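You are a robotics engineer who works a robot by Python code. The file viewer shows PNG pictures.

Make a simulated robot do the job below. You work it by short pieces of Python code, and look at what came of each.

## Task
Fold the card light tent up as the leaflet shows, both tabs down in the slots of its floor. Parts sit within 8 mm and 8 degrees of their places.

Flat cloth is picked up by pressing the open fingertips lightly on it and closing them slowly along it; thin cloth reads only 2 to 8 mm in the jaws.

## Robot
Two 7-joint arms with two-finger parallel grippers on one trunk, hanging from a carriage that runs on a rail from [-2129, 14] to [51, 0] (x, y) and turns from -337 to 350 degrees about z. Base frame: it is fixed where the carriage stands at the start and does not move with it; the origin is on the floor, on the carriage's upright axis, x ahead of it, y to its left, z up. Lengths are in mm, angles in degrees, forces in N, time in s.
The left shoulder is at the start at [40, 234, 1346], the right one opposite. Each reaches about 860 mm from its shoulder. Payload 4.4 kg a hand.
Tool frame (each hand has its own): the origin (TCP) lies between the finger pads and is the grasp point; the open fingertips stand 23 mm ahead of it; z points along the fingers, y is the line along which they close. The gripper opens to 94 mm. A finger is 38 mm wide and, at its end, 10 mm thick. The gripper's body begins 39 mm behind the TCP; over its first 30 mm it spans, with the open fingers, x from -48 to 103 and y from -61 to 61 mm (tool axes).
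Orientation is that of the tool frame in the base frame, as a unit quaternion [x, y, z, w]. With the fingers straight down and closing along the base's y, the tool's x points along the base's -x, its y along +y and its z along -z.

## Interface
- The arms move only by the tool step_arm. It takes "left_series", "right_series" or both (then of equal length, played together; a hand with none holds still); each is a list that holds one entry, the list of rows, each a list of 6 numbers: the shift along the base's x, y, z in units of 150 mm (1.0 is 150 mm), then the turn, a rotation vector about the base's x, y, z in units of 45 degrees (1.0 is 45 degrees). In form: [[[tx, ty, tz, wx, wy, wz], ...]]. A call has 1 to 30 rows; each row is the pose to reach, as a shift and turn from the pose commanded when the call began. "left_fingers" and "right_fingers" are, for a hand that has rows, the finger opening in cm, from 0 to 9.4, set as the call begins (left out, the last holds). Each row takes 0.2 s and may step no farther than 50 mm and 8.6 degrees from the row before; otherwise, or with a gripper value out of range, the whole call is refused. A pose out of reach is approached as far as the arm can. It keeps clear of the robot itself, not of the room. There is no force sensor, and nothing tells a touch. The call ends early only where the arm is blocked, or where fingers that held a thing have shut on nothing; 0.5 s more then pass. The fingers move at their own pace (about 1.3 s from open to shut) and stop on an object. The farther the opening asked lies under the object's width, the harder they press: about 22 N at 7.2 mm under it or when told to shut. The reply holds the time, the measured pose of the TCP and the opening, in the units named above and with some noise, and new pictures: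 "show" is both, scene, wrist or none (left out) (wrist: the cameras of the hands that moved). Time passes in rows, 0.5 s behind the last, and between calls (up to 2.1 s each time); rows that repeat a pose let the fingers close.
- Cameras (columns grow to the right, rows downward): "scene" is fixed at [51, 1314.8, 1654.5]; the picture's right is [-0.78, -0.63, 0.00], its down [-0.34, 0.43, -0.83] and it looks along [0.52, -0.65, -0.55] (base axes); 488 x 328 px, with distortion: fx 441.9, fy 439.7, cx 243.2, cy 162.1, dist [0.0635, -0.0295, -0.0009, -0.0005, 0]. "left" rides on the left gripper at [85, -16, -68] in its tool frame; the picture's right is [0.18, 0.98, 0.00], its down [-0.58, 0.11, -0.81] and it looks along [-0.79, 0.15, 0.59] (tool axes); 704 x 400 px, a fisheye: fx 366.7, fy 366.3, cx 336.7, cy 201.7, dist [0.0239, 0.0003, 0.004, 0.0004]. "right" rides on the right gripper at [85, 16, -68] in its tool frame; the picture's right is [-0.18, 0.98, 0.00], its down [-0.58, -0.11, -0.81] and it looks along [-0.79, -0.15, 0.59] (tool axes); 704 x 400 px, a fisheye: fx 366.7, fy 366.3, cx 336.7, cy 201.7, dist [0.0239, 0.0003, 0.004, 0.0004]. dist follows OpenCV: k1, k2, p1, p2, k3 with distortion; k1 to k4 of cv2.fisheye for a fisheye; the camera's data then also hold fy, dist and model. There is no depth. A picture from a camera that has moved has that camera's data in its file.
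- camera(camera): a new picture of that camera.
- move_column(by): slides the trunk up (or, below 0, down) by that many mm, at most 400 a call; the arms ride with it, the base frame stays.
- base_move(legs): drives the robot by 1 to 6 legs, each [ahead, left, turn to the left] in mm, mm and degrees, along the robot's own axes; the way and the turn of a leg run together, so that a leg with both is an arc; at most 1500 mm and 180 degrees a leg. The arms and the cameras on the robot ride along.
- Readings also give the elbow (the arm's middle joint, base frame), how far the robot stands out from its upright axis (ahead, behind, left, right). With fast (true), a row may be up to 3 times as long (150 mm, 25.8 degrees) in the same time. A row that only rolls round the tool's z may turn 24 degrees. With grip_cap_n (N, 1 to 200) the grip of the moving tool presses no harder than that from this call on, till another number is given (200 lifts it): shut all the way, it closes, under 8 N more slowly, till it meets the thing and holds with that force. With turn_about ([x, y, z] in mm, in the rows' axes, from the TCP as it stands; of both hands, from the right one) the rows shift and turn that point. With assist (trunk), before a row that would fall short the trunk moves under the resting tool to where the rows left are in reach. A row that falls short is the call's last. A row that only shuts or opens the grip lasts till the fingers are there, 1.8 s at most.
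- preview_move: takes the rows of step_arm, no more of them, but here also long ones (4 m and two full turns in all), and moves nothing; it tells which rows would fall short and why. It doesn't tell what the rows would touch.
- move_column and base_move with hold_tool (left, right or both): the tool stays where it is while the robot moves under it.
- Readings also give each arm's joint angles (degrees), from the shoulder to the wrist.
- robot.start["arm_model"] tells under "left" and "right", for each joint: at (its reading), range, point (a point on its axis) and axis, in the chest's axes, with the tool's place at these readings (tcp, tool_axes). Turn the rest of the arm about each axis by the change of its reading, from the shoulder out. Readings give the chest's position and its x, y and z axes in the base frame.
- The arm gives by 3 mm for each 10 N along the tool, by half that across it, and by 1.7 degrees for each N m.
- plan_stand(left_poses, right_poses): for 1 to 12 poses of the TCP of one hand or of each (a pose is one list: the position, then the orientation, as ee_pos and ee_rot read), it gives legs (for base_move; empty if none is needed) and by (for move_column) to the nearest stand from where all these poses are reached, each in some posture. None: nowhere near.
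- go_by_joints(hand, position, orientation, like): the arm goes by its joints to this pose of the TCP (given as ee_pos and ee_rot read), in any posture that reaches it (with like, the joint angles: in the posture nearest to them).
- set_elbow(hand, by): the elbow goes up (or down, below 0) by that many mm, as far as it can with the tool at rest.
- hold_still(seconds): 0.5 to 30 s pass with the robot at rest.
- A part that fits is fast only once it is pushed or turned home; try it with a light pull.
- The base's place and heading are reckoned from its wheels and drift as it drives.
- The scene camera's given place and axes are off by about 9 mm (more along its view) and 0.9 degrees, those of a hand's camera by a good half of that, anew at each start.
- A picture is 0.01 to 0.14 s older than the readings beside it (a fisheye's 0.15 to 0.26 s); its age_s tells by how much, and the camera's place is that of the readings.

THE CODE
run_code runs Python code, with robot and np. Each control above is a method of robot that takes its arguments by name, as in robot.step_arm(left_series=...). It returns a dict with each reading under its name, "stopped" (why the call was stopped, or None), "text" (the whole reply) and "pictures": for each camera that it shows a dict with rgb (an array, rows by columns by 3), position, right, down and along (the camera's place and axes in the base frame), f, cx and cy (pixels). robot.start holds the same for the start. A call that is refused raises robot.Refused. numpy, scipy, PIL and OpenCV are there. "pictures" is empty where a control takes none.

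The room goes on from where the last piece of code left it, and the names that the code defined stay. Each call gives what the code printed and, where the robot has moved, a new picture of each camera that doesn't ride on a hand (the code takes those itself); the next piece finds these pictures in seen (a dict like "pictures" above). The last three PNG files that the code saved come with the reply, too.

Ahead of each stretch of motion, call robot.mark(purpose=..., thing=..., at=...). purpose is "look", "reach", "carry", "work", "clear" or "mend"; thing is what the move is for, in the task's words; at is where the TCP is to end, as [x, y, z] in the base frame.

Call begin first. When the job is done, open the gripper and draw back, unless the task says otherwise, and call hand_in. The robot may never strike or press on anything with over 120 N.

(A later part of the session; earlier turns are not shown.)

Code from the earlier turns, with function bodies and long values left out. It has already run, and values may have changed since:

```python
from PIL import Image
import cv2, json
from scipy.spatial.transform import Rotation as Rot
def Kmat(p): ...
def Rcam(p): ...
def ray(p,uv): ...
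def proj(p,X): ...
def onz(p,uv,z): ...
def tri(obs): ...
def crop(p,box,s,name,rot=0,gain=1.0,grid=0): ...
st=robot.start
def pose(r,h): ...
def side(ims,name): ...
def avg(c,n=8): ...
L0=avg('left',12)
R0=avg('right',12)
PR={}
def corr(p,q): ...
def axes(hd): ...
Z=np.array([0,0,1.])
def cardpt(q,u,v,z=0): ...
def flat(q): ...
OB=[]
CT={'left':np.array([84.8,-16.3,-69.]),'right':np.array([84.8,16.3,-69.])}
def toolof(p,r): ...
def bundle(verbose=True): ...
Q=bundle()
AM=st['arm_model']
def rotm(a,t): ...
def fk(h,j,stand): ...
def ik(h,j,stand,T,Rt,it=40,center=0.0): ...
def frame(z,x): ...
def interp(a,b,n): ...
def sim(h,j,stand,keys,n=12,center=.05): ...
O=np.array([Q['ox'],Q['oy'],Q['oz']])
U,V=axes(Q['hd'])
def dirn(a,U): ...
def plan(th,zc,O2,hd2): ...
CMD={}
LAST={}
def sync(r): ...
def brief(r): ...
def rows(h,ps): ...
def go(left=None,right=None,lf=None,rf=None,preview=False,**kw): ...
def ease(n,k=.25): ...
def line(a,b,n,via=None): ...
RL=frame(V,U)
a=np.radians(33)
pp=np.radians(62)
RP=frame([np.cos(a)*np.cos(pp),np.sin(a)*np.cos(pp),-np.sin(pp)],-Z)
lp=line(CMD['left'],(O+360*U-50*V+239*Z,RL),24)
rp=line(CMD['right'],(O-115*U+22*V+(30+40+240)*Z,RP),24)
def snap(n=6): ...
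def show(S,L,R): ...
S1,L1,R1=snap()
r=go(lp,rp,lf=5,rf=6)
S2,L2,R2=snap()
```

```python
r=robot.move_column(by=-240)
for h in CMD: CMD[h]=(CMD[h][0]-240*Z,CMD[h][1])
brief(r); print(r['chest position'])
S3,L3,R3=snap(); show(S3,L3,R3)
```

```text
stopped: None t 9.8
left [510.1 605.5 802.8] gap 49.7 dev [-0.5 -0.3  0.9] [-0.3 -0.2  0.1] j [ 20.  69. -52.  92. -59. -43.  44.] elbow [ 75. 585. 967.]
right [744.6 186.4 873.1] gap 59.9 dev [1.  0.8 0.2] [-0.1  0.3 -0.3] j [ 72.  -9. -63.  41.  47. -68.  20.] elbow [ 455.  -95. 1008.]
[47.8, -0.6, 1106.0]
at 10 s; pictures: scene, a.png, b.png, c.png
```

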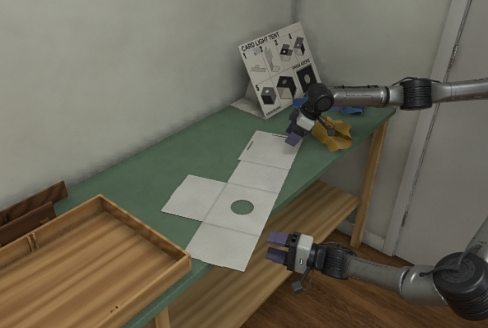

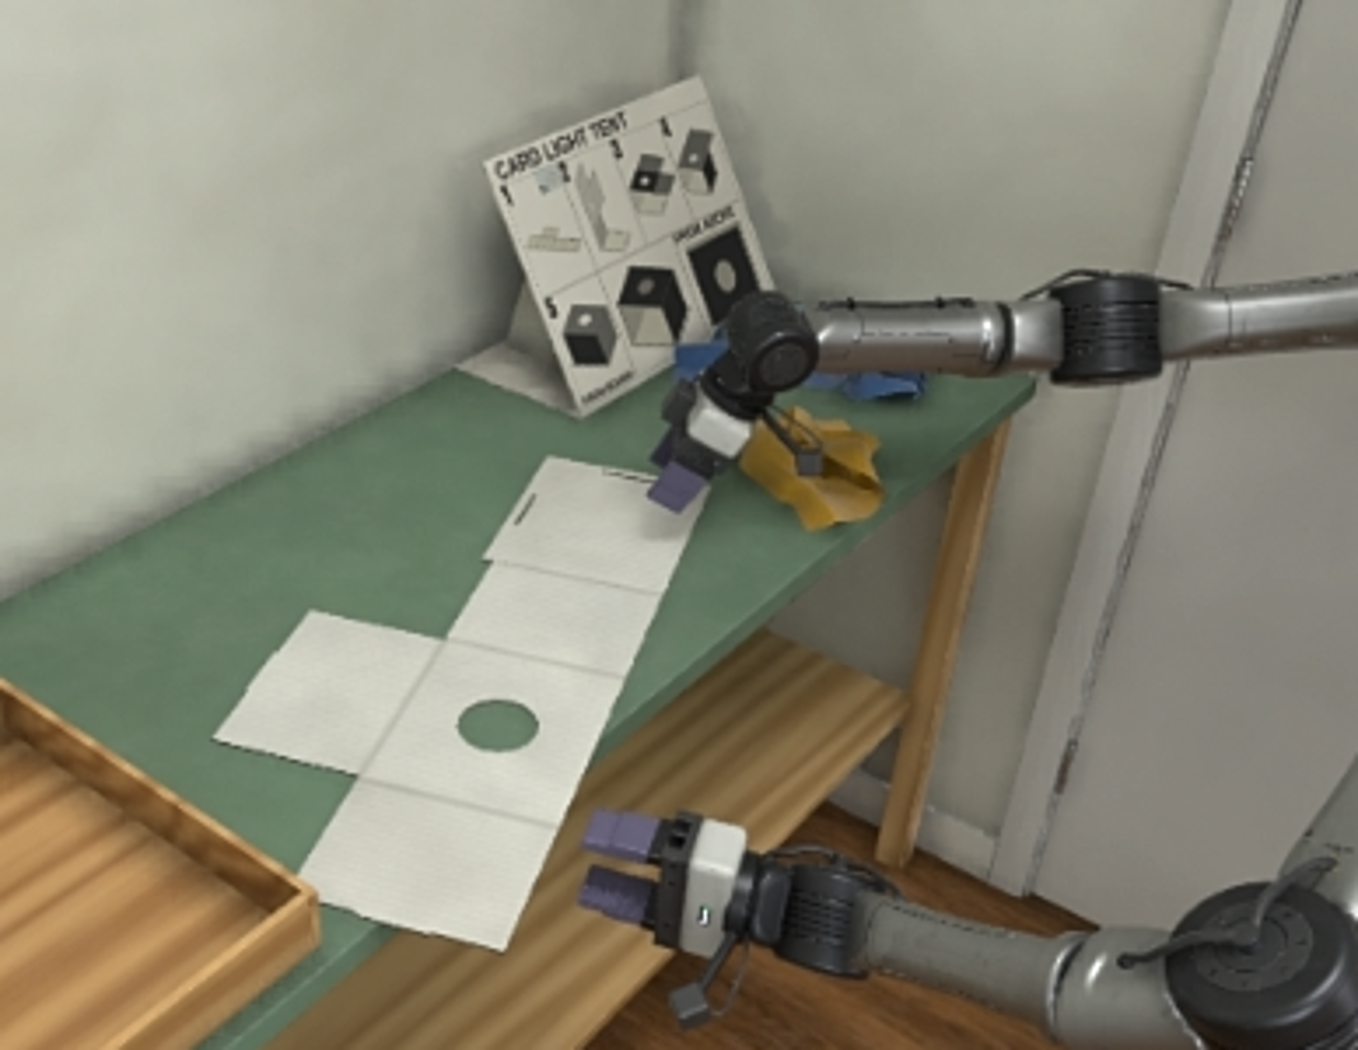

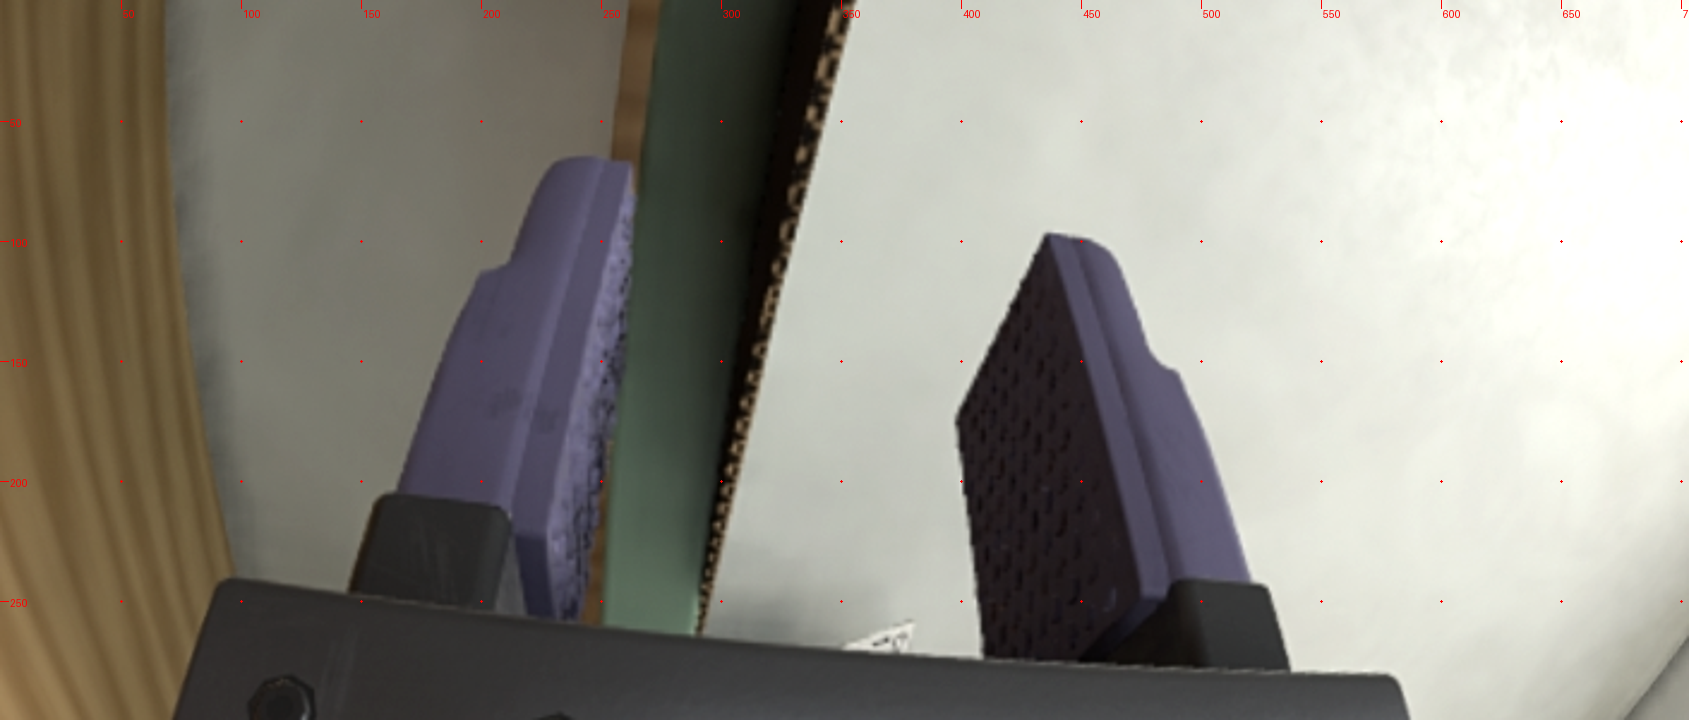

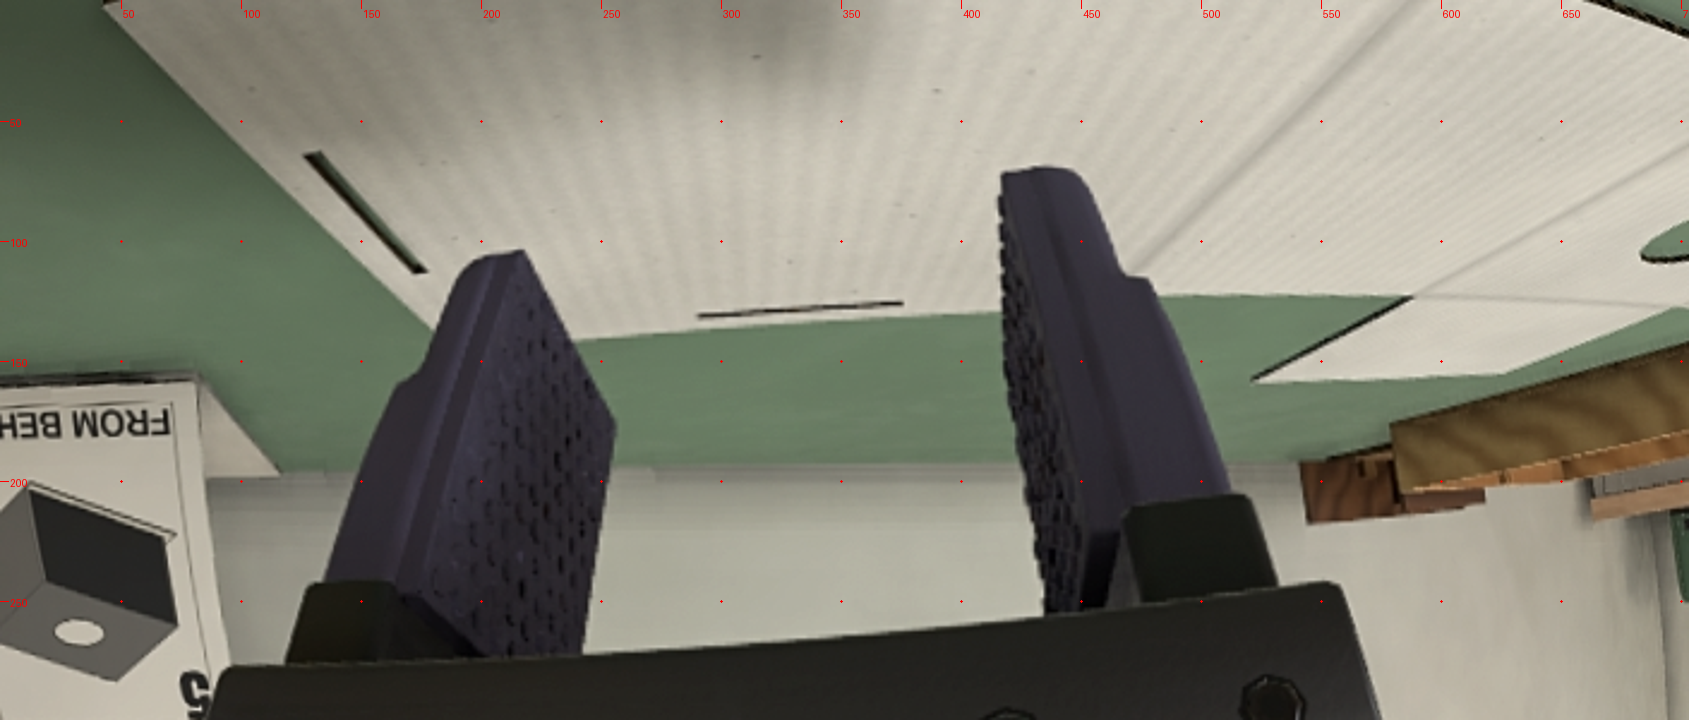

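```python
def corr(p,q=None):
    q=q or Q
    c=p['name']; o=dict(p); R=Rcam(p)
    pos=p['position']+np.array([q[f'{c}_t{i}'] for i in range(3)])@R
    R2=Rot.from_rotvec(np.radians([q[f'{c}_r{i}'] for i in range(3)])).as_matrix()@R
    if p.get('tag') and p['tag']+'_0' in q:
        g=p['tag']; pos=pos+np.array([q[f'{g}_{i}'] for i in range(3)]); R2=R2@Rot.from_rotvec(np.radians([q[f'{g}_{i}'] for i in range(3,6)])).as_matrix().T
    if p.get('old'):
        B=rotm(Z,np.radians(q['b2'])); pos=B@pos+[q['b0'],q['b1'],0]; R2=R2@B.T
    o['position']=pos; o['right'],o['down'],o['along']=R2
    return o
def tag(p,g):
    p['tag']=g
    for i in range(6): PR[f'{g}_{i}']=(0,.6 if i<3 else .07)
def toolcam(h):
    p=dict(L0 if h=='left' else R0); p.pop('tag',None);p.pop('old',None)
    s=1 if h=='left' else -1
    M=np.array([[s*.1843,.9829,0],[-.5816,s*.1091,-.8061],[-.7923,s*.1485,.5918]]);a,_,b=np.linalg.svd(M)
    p['right'],p['down'],p['along']=a@b; p['position']=CT[h]; return p
TC={h:toolcam(h) for h in CT}
for p in(L1,L2,L3,R1,R2,R3):
    t,R=pose(p['read'],p['name']); print(R.T@(p['position']-t),np.round(np.degrees(Rot.from_matrix(Rcam(p)@R@Rcam(TC[p['name']]).T).as_rotvec()),2).tolist())
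PR.update(b0=(0,2),b1=(0,2),b2=(0,.3)); L0['old']=R0['old']=True
for p,g in((L0,'L0'),(R0,'R0'),(L2,'L2'),(R2,'R2'),(L3,'L3'),(R3,'R3')): tag(p,g)
OB=[o for o in OB if o[4] not in('finger','screw')]
def fing(h,gap,items):
    for (sx,sy),uv in items: OB.append((TC[h],uv,(lambda q,sx=sx,sy=sy:np.array([sx*q['fx'],sy*(q['fy']-47+gap/2),q['fz']])),1.2,'finger'))
cs=[(1,-1),(-1,-1),(1,1),(-1,1)]
fing('left',94,zip(cs,[(187,60),(197.5,148),(497.5,110.5),(451.3,181.5)]));fing('right',94,zip(cs,[(172.5,113.7),(217.7,182),(473.3,66),(464.3,148.5)]))
fing('left',49.7,[((1,-1),(263,67)),((1,1),(435.3,96.6)),((-1,1),(397.4,172.8))]);fing('right',59.9,[((1,-1),(217.8,103.3)),((-1,-1),(256.6,176.6)),((1,1),(416.6,72))])
for h,ss in(('left',[(116,294.6),(231.2,311.8),(497.8,323.1),(570.3,319.7)]),('right',[(103,314.2),(171.6,317.3),(420.3,307.8),(530.2,293.8)])):
    for (kx,ky,sy),uv in zip([('scx2','scy2',-1),('scx','scy1',-1),('scx','scy1',1),('scx2','scy2',1)],ss):
        OB.append((TC[h],uv,(lambda q,kx=kx,ky=ky,sy=sy:np.array([q[kx],sy*q[ky],q['scz']])),.7,'screw'))
def addflat(p,d):
    for k,uv in d.items(): OB.append((p,uv,(lambda q,k=k:cardpt(q,*flat(q)[k])),.8,p['tag']+' '+k))
addflat(R3,dict(floor_front_end=(42.4,2.8),slotE_b=(129.5,63.3),slotE_a=(174.5,113.2),slotB_a=(290,131.2),slotB_b=(375.8,125.8),flap_h2=(522.8,158.2),flap_h3=(625.7,155.3),h3_back=(697.4,127.4)))
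addflat(L2,dict(flap_h2=(140,65.3),h2_back=(100.7,130),floor_back_h1=(129.5,191.6),h1_back=(127,197.4),slotB_b=(137.8,222.4),h2_front=(41.6,257.8)))
addflat(R2,dict(flap_h3=(582,15.7),flap_h2=(481.2,.8)))
Q=bundle()
from PIL import ImageDraw
def overlay(p,segs,box,s,name,gain=1.2,rot=0):
    pc=corr(p); a=np.clip(p['rgb'].astype(float)*gain,0,255).astype(np.uint8)
    im=Image.fromarray(a).crop(box); im=im.resize((int(im.width*s),int(im.height*s)),Image.BICUBIC); d=ImageDraw.Draw(im)
    for A,B in segs:
        X=np.linspace(A,B,30); uv=(proj(pc,X)-box[:2]+.5)*s
        ok=(X-pc['position'])@pc['along']>0
        for i in range(0,29,2):
            if ok[i] and ok[i+1]: d.line([*uv[i],*uv[i+1]],fill='red')
    if rot: im=im.rotate(rot,expand=True)
    im.save(name)
overlay(L3,[(cardpt(Q,200,0,z),cardpt(Q,460,0,z)) for z in(0,-3)],(240,0,400,270),4,'a.png')
crop(R3,(115,50,190,125),12,'b.png',grid=10,gain=1.3)
```

```text
[ 85.8 -18.  -69.4] [0.06, -0.23, 0.06]
[ 85.3 -14.4 -68.2] [0.23, -0.09, -0.24]
[ 86.4 -15.7 -68.6] [0.2, -0.06, -0.17]
[ 85.6  16.5 -68.6] [0.05, 0.04, 0.06]
[ 87.2  15.6 -67.9] [0.16, -0.17, 0.04]
[ 87.2  16.  -70. ] [0.07, -0.2, -0.06]
scene_t0=-1.89±4.14, scene_r0=1.06±0.14, scene_t1=2.02±3.40, scene_r1=0.04±0.16, scene_t2=-0.16±3.77, scene_r2=1.09±0.15, left_t0=-1.12±0.22, left_r0=0.19±0.10, left_t1=1.43±0.57, left_r1=-0.22±0.10, left_t2=7.27±0.83, left_r2=0.27±0.08, right_t0=3.38±0.26, right_r0=0.32±0.12, right_t1=0.90±0.58, right_r1=0.00±0.12, right_t2=3.52±0.86, right_r2=0.01±0.07, ox=683.18±0.90, oy=287.93±0.75, oz=803.10±0.86, hd=20.48±0.11, FL=213.52±0.90, FD=181.82±0.85, D=169.70±0.68, H1=135.94±0.56, W=194.84±1.19, H2=136.48±1.35, HB=133.19±0.84, sl=63.33±0.54, sv=169.78±0.78, su=201.37±0.83, sbu=101.50±0.53, sev=84.22±0.72, fx=18.46±0.18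, fy=47.99±0.30, fz=22.21±0.61, scx=26.42±0.52, scz=-49.29±0.73, scy1=21.71±0.26, scy2=39.53±0.46, scx2=26.45±0.51, b0=0.17±1.22, b1=1.39±1.48, b2=0.09±0.11, L0_0=-0.03±0.57, L0_1=0.22±0.57, L0_2=0.07±0.56, L0_3=-0.01±0.06, L0_4=0.01±0.06, L0_5=0.01±0.07, R0_0=0.05±0.57, R0_1=-0.09±0.58, R0_2=-0.23±0.56, R0_3=-0.05±0.06, R0_4=0.03±0.06, R0_5=-0.01±0.07, L2_0=-0.27±0.57, L2_1=-0.11±0.58, L2_2=-0.41±0.57, L2_3=0.01±0.07, L2_4=0.05±0.07, L2_5=-0.02±0.07, R2_0=0.13±0.57, R2_1=-0.15±0.58, R2_2=-0.00±0.57, R2_3=-0.01±0.06, R2_4=-0.01±0.07, R2_5=-0.02±0.06, L3_0=0.00±0.60, L3_1=0.00±0.60, L3_2=-0.00±0.60, L3_3=0.00±0.07, L3_4=-0.00±0.07, L3_5=0.00±0.07, R3_0=0.26±0.53, R3_1=0.17±0.55, R3_2=0.57±0.50, R3_3=0.01±0.06, R3_4=-0.03±0.07, R3_5=0.00±0.06
L h2_back [1.  0.1]
L flap_h2 [-0.8 -0.3]
finger [1.1 2.3]
R3 flap_h2 [-1.3  0.8]
cost 32.71369734675991 75
at 10 s; pictures: a.png, b.png
```

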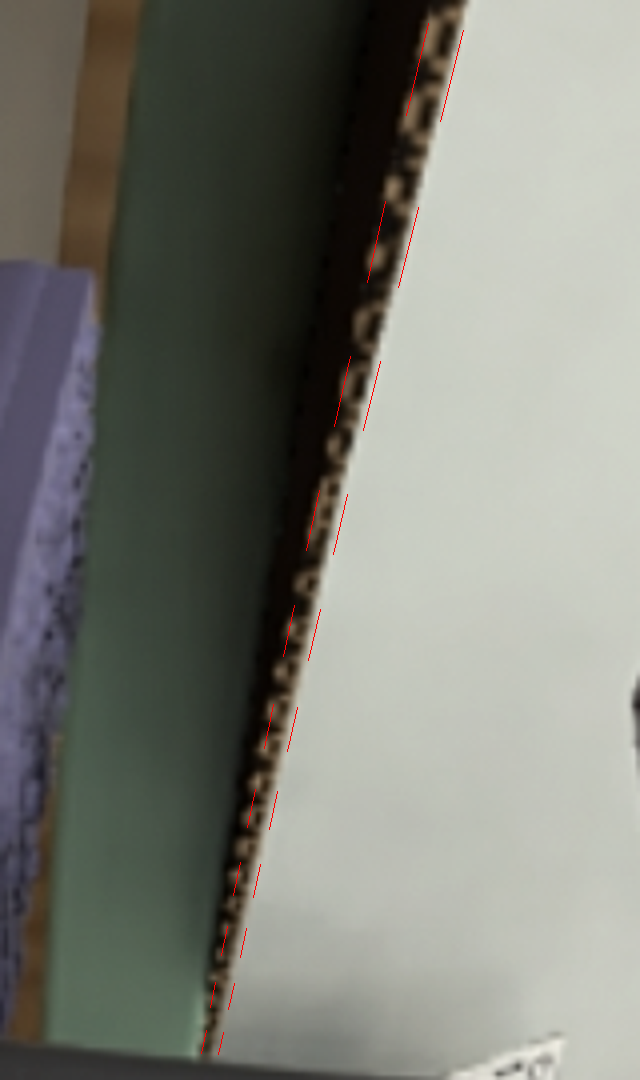

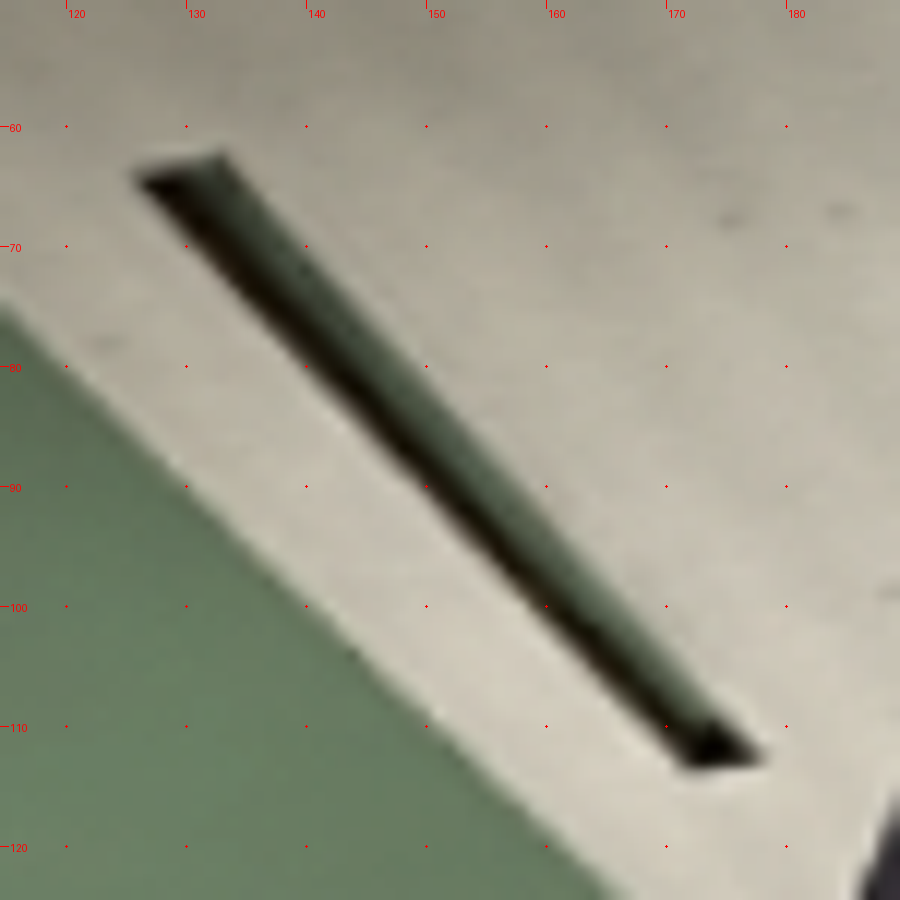

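```python
def rect(p,org,e1,e2,r1,r2,s,name=None,gain=1.2,step=10,lo=None):
    a=np.arange(r1[0],r1[1],1/s);b=np.arange(r2[0],r2[1],1/s);A,B=np.meshgrid(a,b)
    X=org+A[...,None]*e1+B[...,None]*e2; uv=proj(corr(p),X.reshape(-1,3)).reshape(*A.shape,2).astype(np.float32)
    im=cv2.remap(p['rgb'],uv[...,0],uv[...,1],cv2.INTER_CUBIC).astype(float)
    out=im.copy()
    im=(im-(lo or 0))*gain
    im=Image.fromarray(np.clip(im,0,255).astype(np.uint8));d=ImageDraw.Draw(im)
    for x in np.arange(np.ceil(r1[0]/step)*step,r1[1],step):
        d.text(((x-r1[0])*s,0),f'{x:.0f}',fill='red')
        for y in np.arange(np.ceil(r2[0]/step)*step,r2[1],step):
            d.ellipse([(x-r1[0])*s-1,(y-r2[0])*s-1,(x-r1[0])*s+1,(y-r2[0])*s+1],fill='red')
    for y in np.arange(np.ceil(r2[0]/step)*step,r2[1],step): d.text((0,(y-r2[0])*s-5),f'{y:.0f}',fill='red')
    if name: im.save(name)
    return out
O=cardpt(Q,0,0);U,V=axes(Q['hd'])
rect(L2,O,U,V,(110,370),(60,320),5,'a.png',gain=2,lo=100)
rect(L1,O,U,V,(-230,490),(-20,320),2.6,'b.png',gain=2,lo=100,step=20)
rect(R3,O,U,V,(-230,20),(-10,200),6,'c.png',gain=1.3);
```

```text
at 10 s; pictures: a.png, b.png, c.png
```

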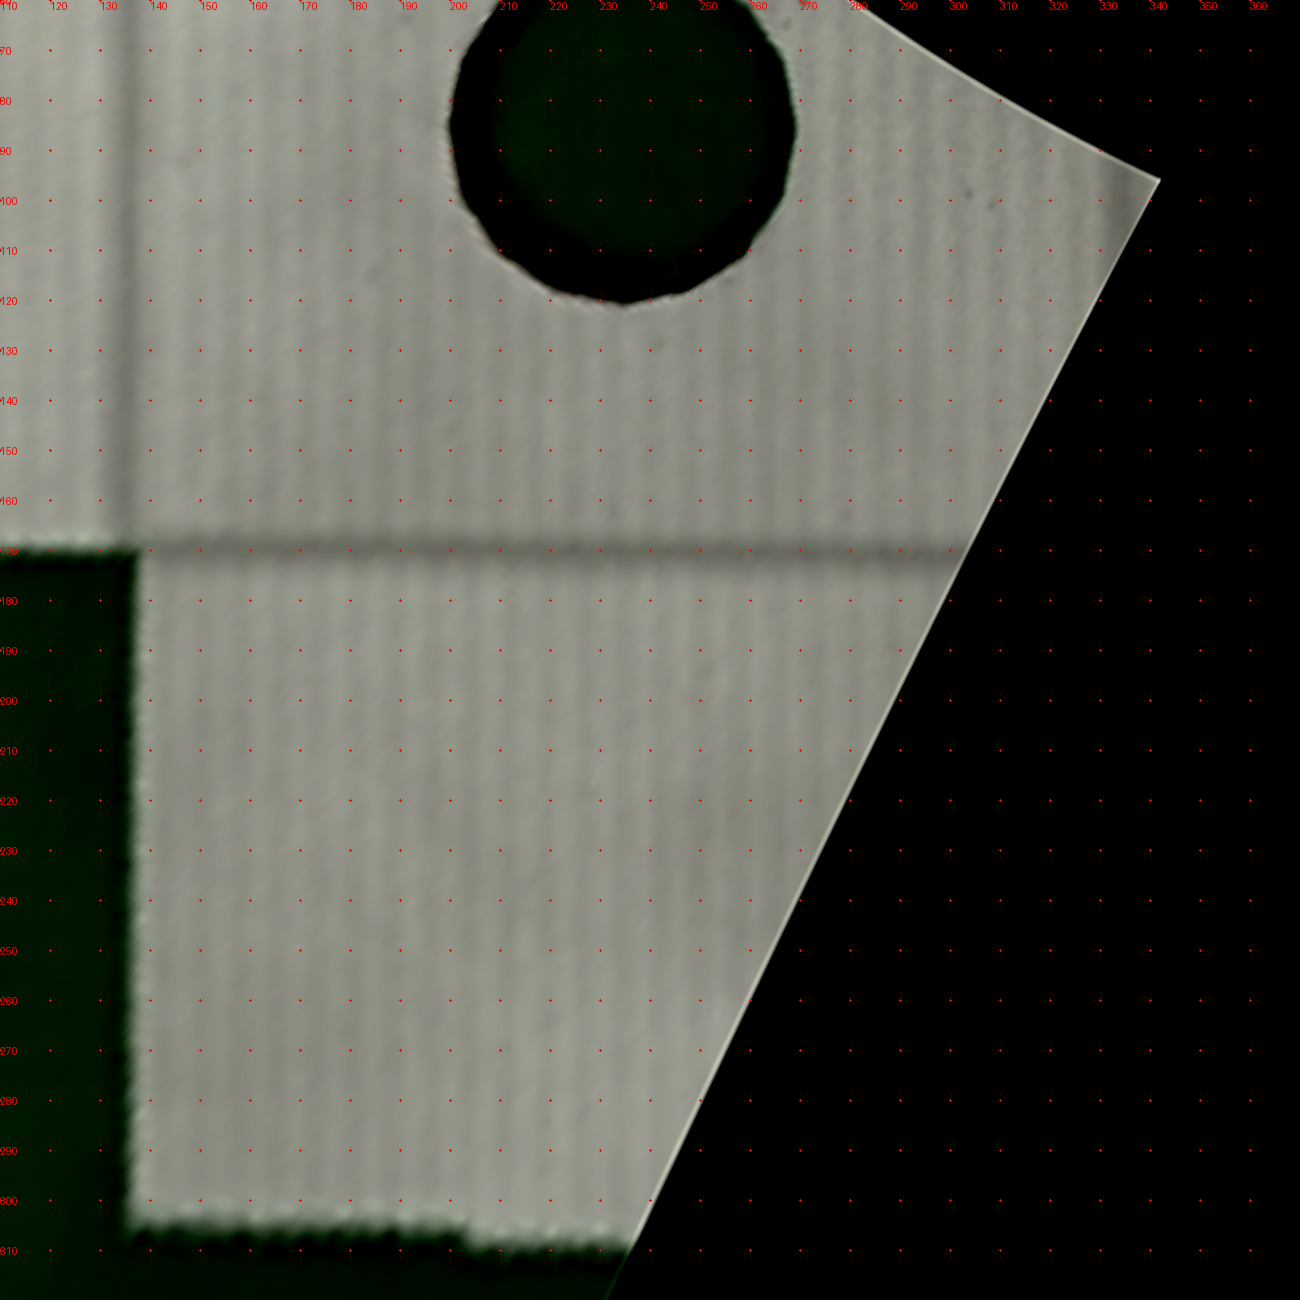

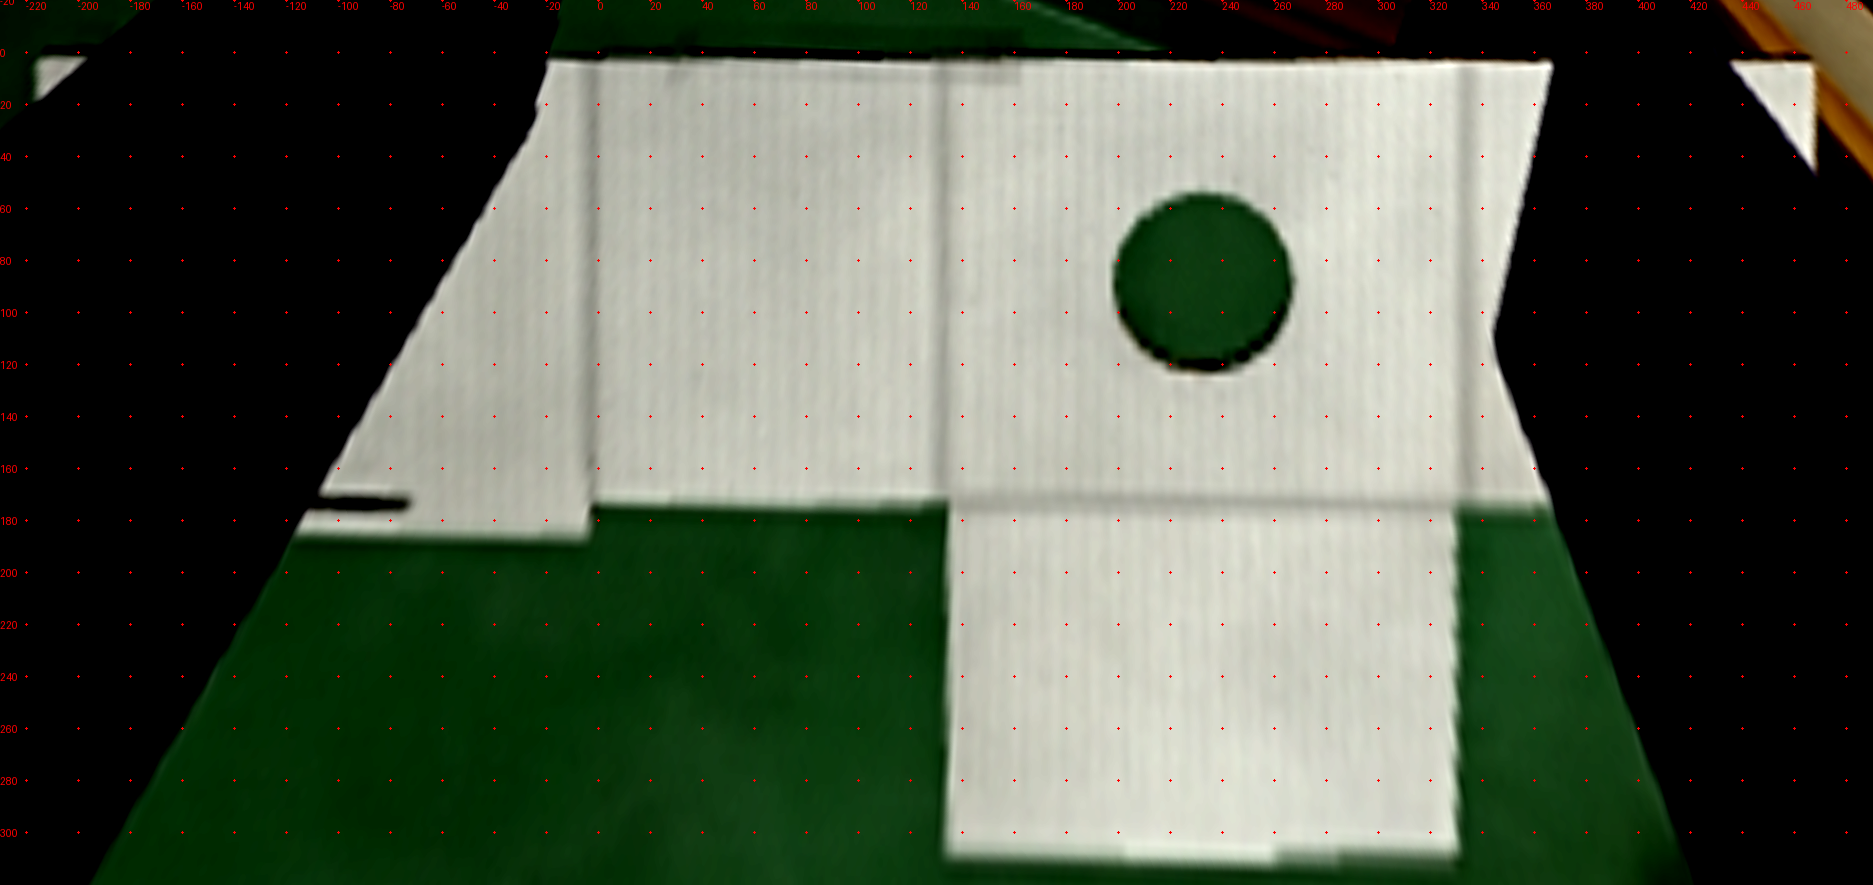

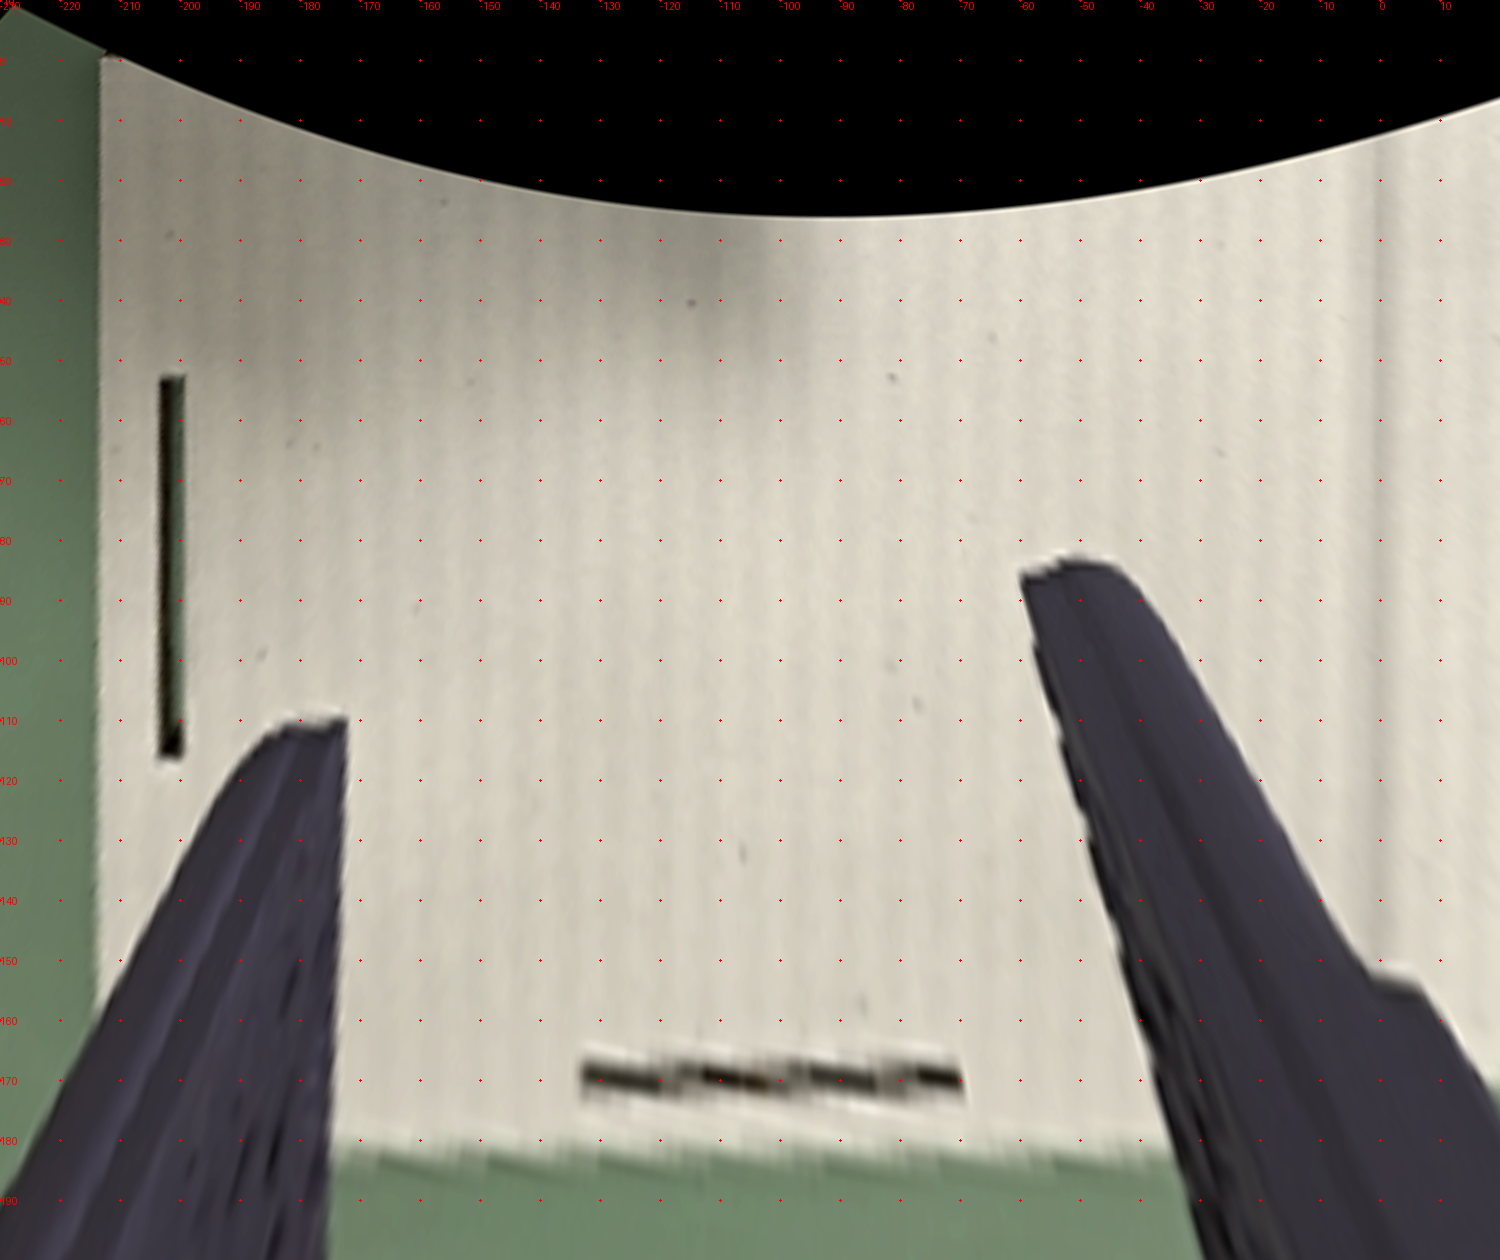

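```python
H=O-1.7*Z-0.7*U   # axis of the first crease, mid thickness
gl=(H+362*U+13*V,frame(V,U)); pr=(O-112*U+28*V+(829-O[2])*Z,RP)
robot.mark(purpose='reach',thing='card light tent: side wall (left hand) and floor (right hand)',at=gl[0].tolist())
r=go(line(CMD['left'],gl,8),line(CMD['right'],pr,8))
S4,L4,R4=snap(); show(S4,L4,R4)
```

```text
stopped: None t 11.7
left [569.4 629.8 803.2] gap 49.7 dev [ 0.5 -1.1  1.8] [-0.2 -0.3 -0. ] j [ 27.  61. -50.  79. -63. -33.  46.] elbow [120. 565. 938.]
right [748.6 192.8 832. ] gap 59.9 dev [-0. -0.  3.] [-0.1  0.2 -0.2] j [ 71. -13. -62.  30.  46. -62.  16.] elbow [ 444.  -69. 1003.]
at 12 s; pictures: scene, a.png, b.png, c.png
```

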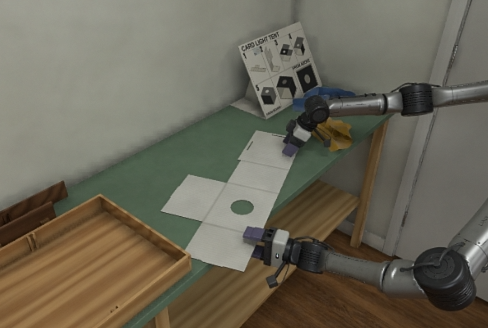

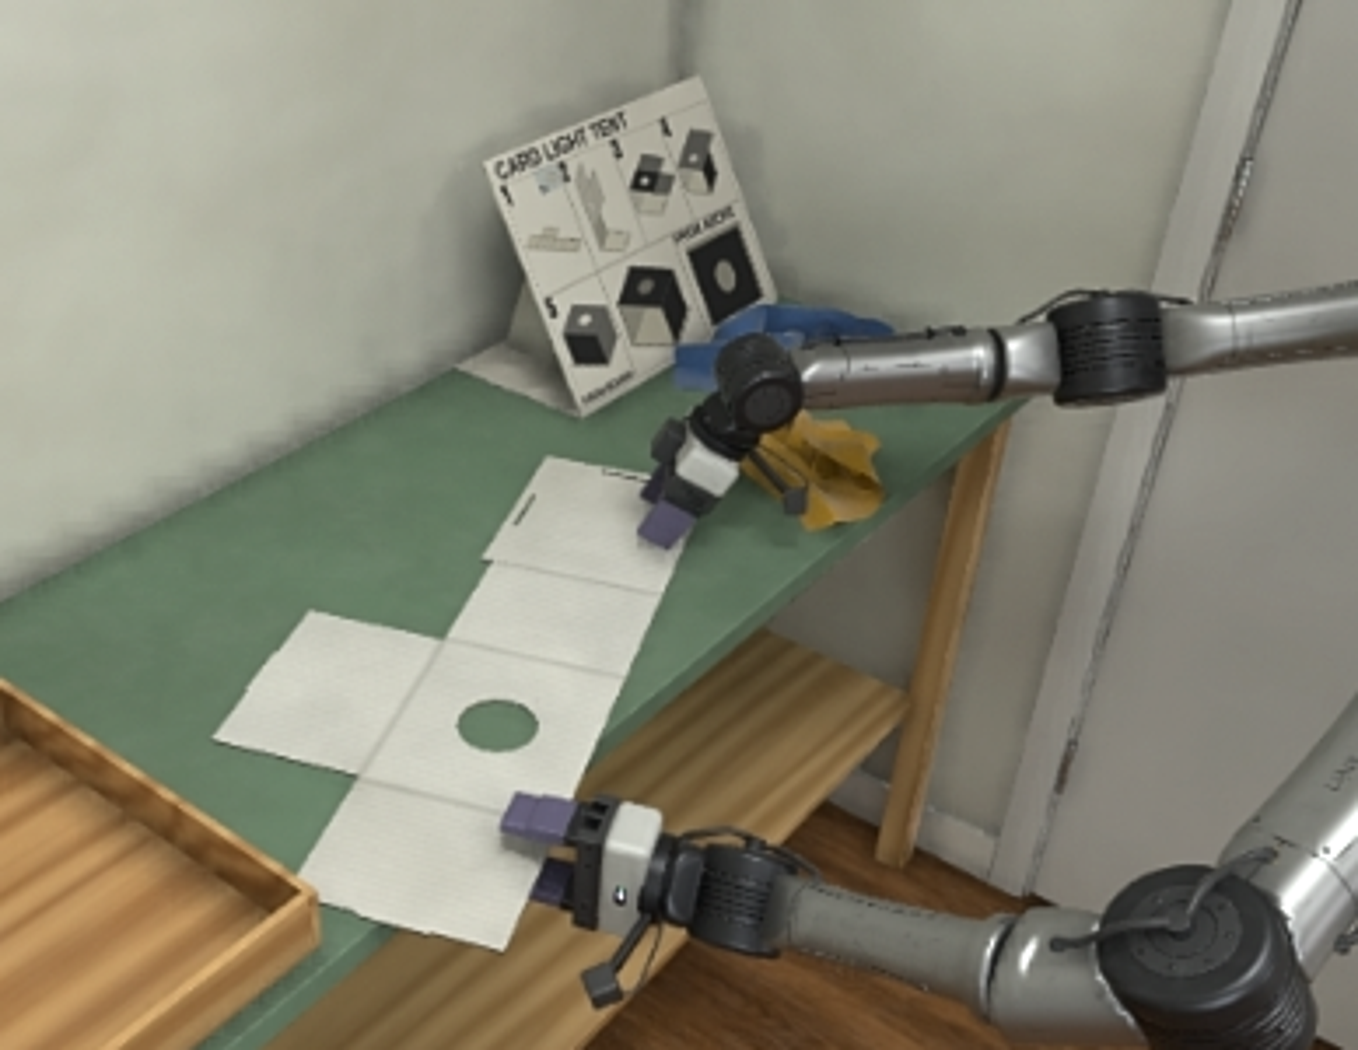

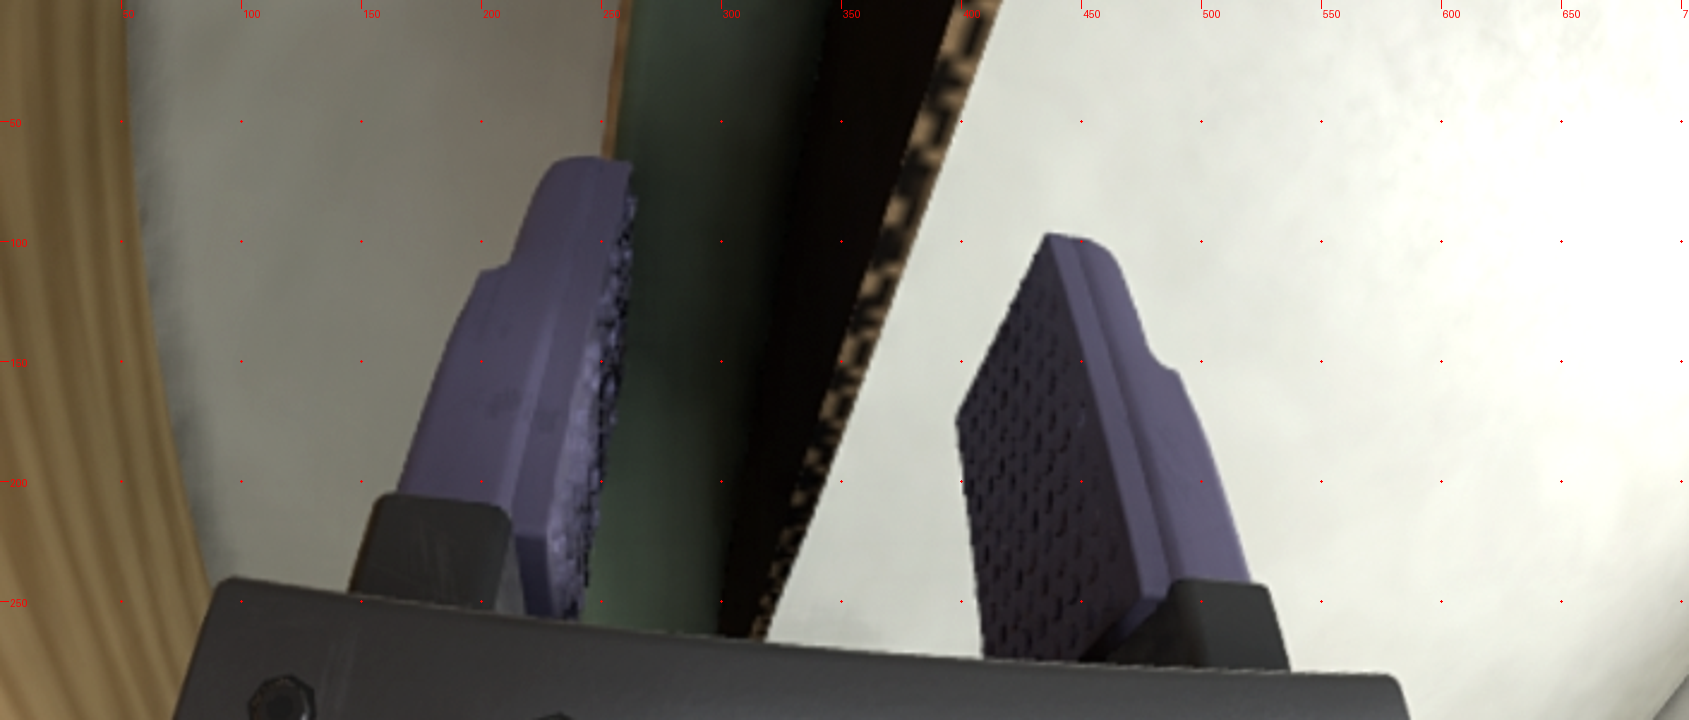

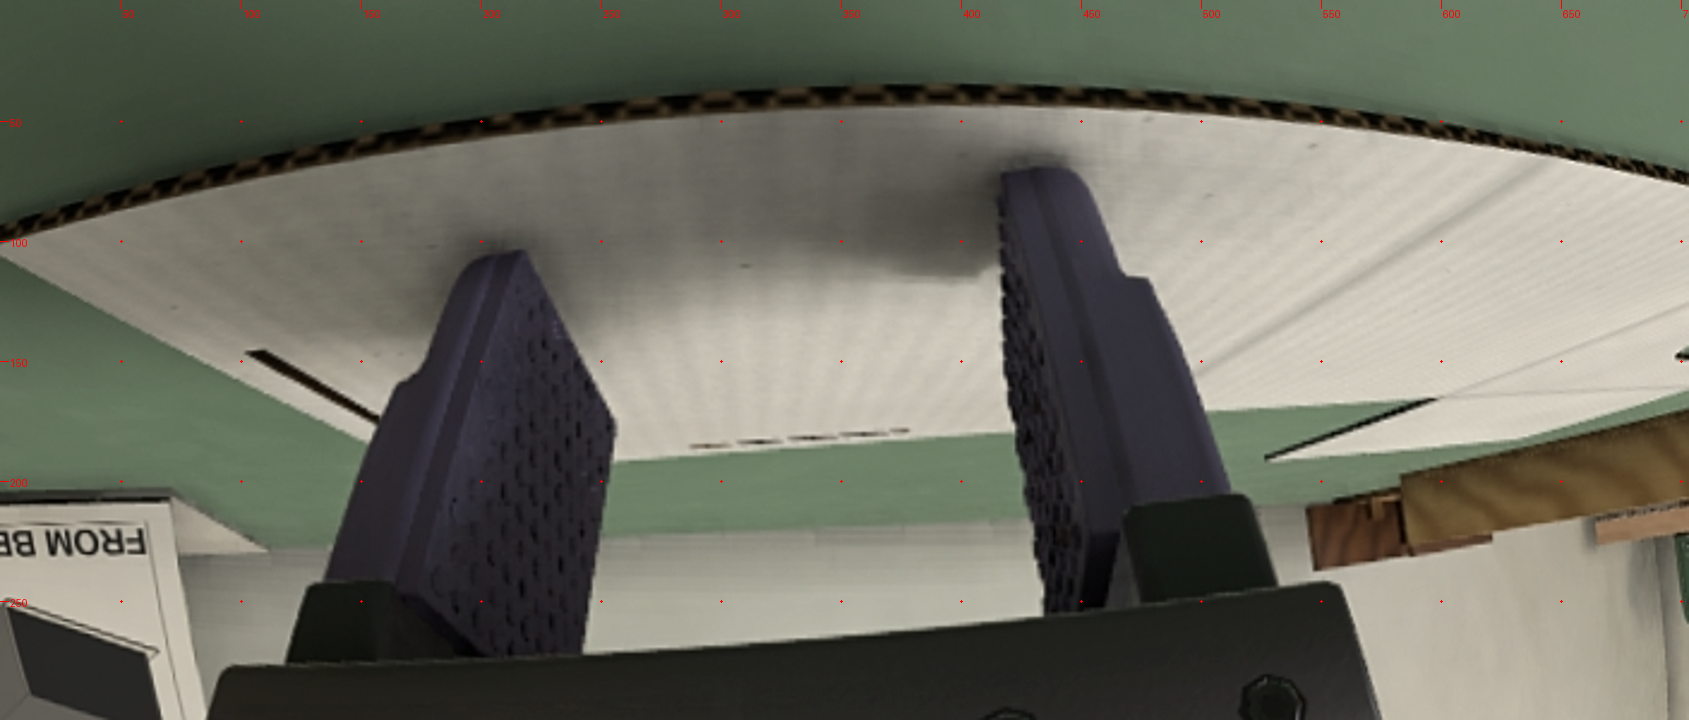

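```python
r=go([gl],lf=0)
def chain(H,hd,a1,a2,a3):
    U,V=axes(hd); h2=H+135*dirn(a1,U); h3=h2+200*dirn(a1+a2,U); return h2,h3,dirn(a1+a2+a3,U),U,V
def lpose(a1,a2,a3=0):
    h2,h3,d,U,V=chain(H,Q['hd'],a1,a2,a3); return h3+27*d+13*V,frame(V,d)
def wire(H,hd,a1,a2,a3,af,zo=0):
    h2,h3,d,U,V=chain(H,hd,a1,a2,a3); S=[]
    def poly(ps): S.extend(zip(ps,ps[1:]+ps[:1]))
    T=H+1.5*Z
    poly([T,T-213*U,T-213*U+182*V,T+182*V]);poly([H,h2,h2+170*V,H+170*V]);poly([h2,h3,h3+170*V,h2+170*V])
    e=h3+133*d;poly([h3,e,e+54*V,e+54*V+3*d,e+116*V+3*d,e+116*V,e+170*V,h3+170*V])
    dr=dirn(a1+a2,U);f=V*np.cos(np.radians(af))+dirn(a1+a2+90,U)*np.sin(np.radians(af))
    a=h2+170*V+2.5*dr;b=h3+170*V-2.5*dr;poly([a,b,b+133*f,a+133*f])
    poly([T-198.4*U+53*V,T-202.8*U+53*V,T-202.8*U+116.5*V,T-198.4*U+116.5*V]);poly([T-69*U+167.8*V,T-132.3*U+167.8*V,T-132.3*U+172.2*V,T-69*U+172.2*V])
    c=(h2+h3)/2+85*V;poly([c+35*(np.cos(t)*dr+np.sin(t)*V) for t in np.arange(16)*np.pi/8])
    return S
robot.mark(purpose='work',thing='card light tent: fold the first wall up (leaflet step 2)',at=lpose(102,16)[0].tolist())
path=[lpose(42*s**1.3,16*min(1,s*2.5)) for s in ease(18)]
r=go(path)
S5,L5,R5=snap(); show(S5,L5,R5)
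overlay(S5,wire(H,Q['hd'],42,16,0,0),(130,30,370,230),6,'a.png',gain=1.5)
```

```text
stopped: None t 13.1
left [569.5 630.  802.7] gap 2.4 dev [ 0.6 -0.9  1.3] [-0.  -0.1 -0.3] j [ 27.  61. -50.  79. -63. -33.  45.] elbow [122. 566. 935.]
right [748.7 192.9 832. ] gap 59.9 dev [0.1 0.1 3. ] [-0.1  0.2 -0.2] j [ 71. -13. -62.  30.  46. -62.  16.] elbow [ 444.  -69. 1003.]
stopped: None t 17.0
left [ 617.6  499.9 1084.9] gap 2.4 dev [-0.8  1.4  0.7] [-0.2 -0.2 -0.3] j [ 69.  66. -67. 109.  -2. -53. -65.] elbow [ 172.  589. 1056.]
right [749.  193.8 832.2] gap 59.9 dev [0.4 1.  3.2] [-0.   0.  -0.2] j [ 71. -13. -62.  30.  46. -62.  16.] elbow [ 447.  -71. 1001.]
at 17 s; pictures: scene, b.png, c.png, a.png
```

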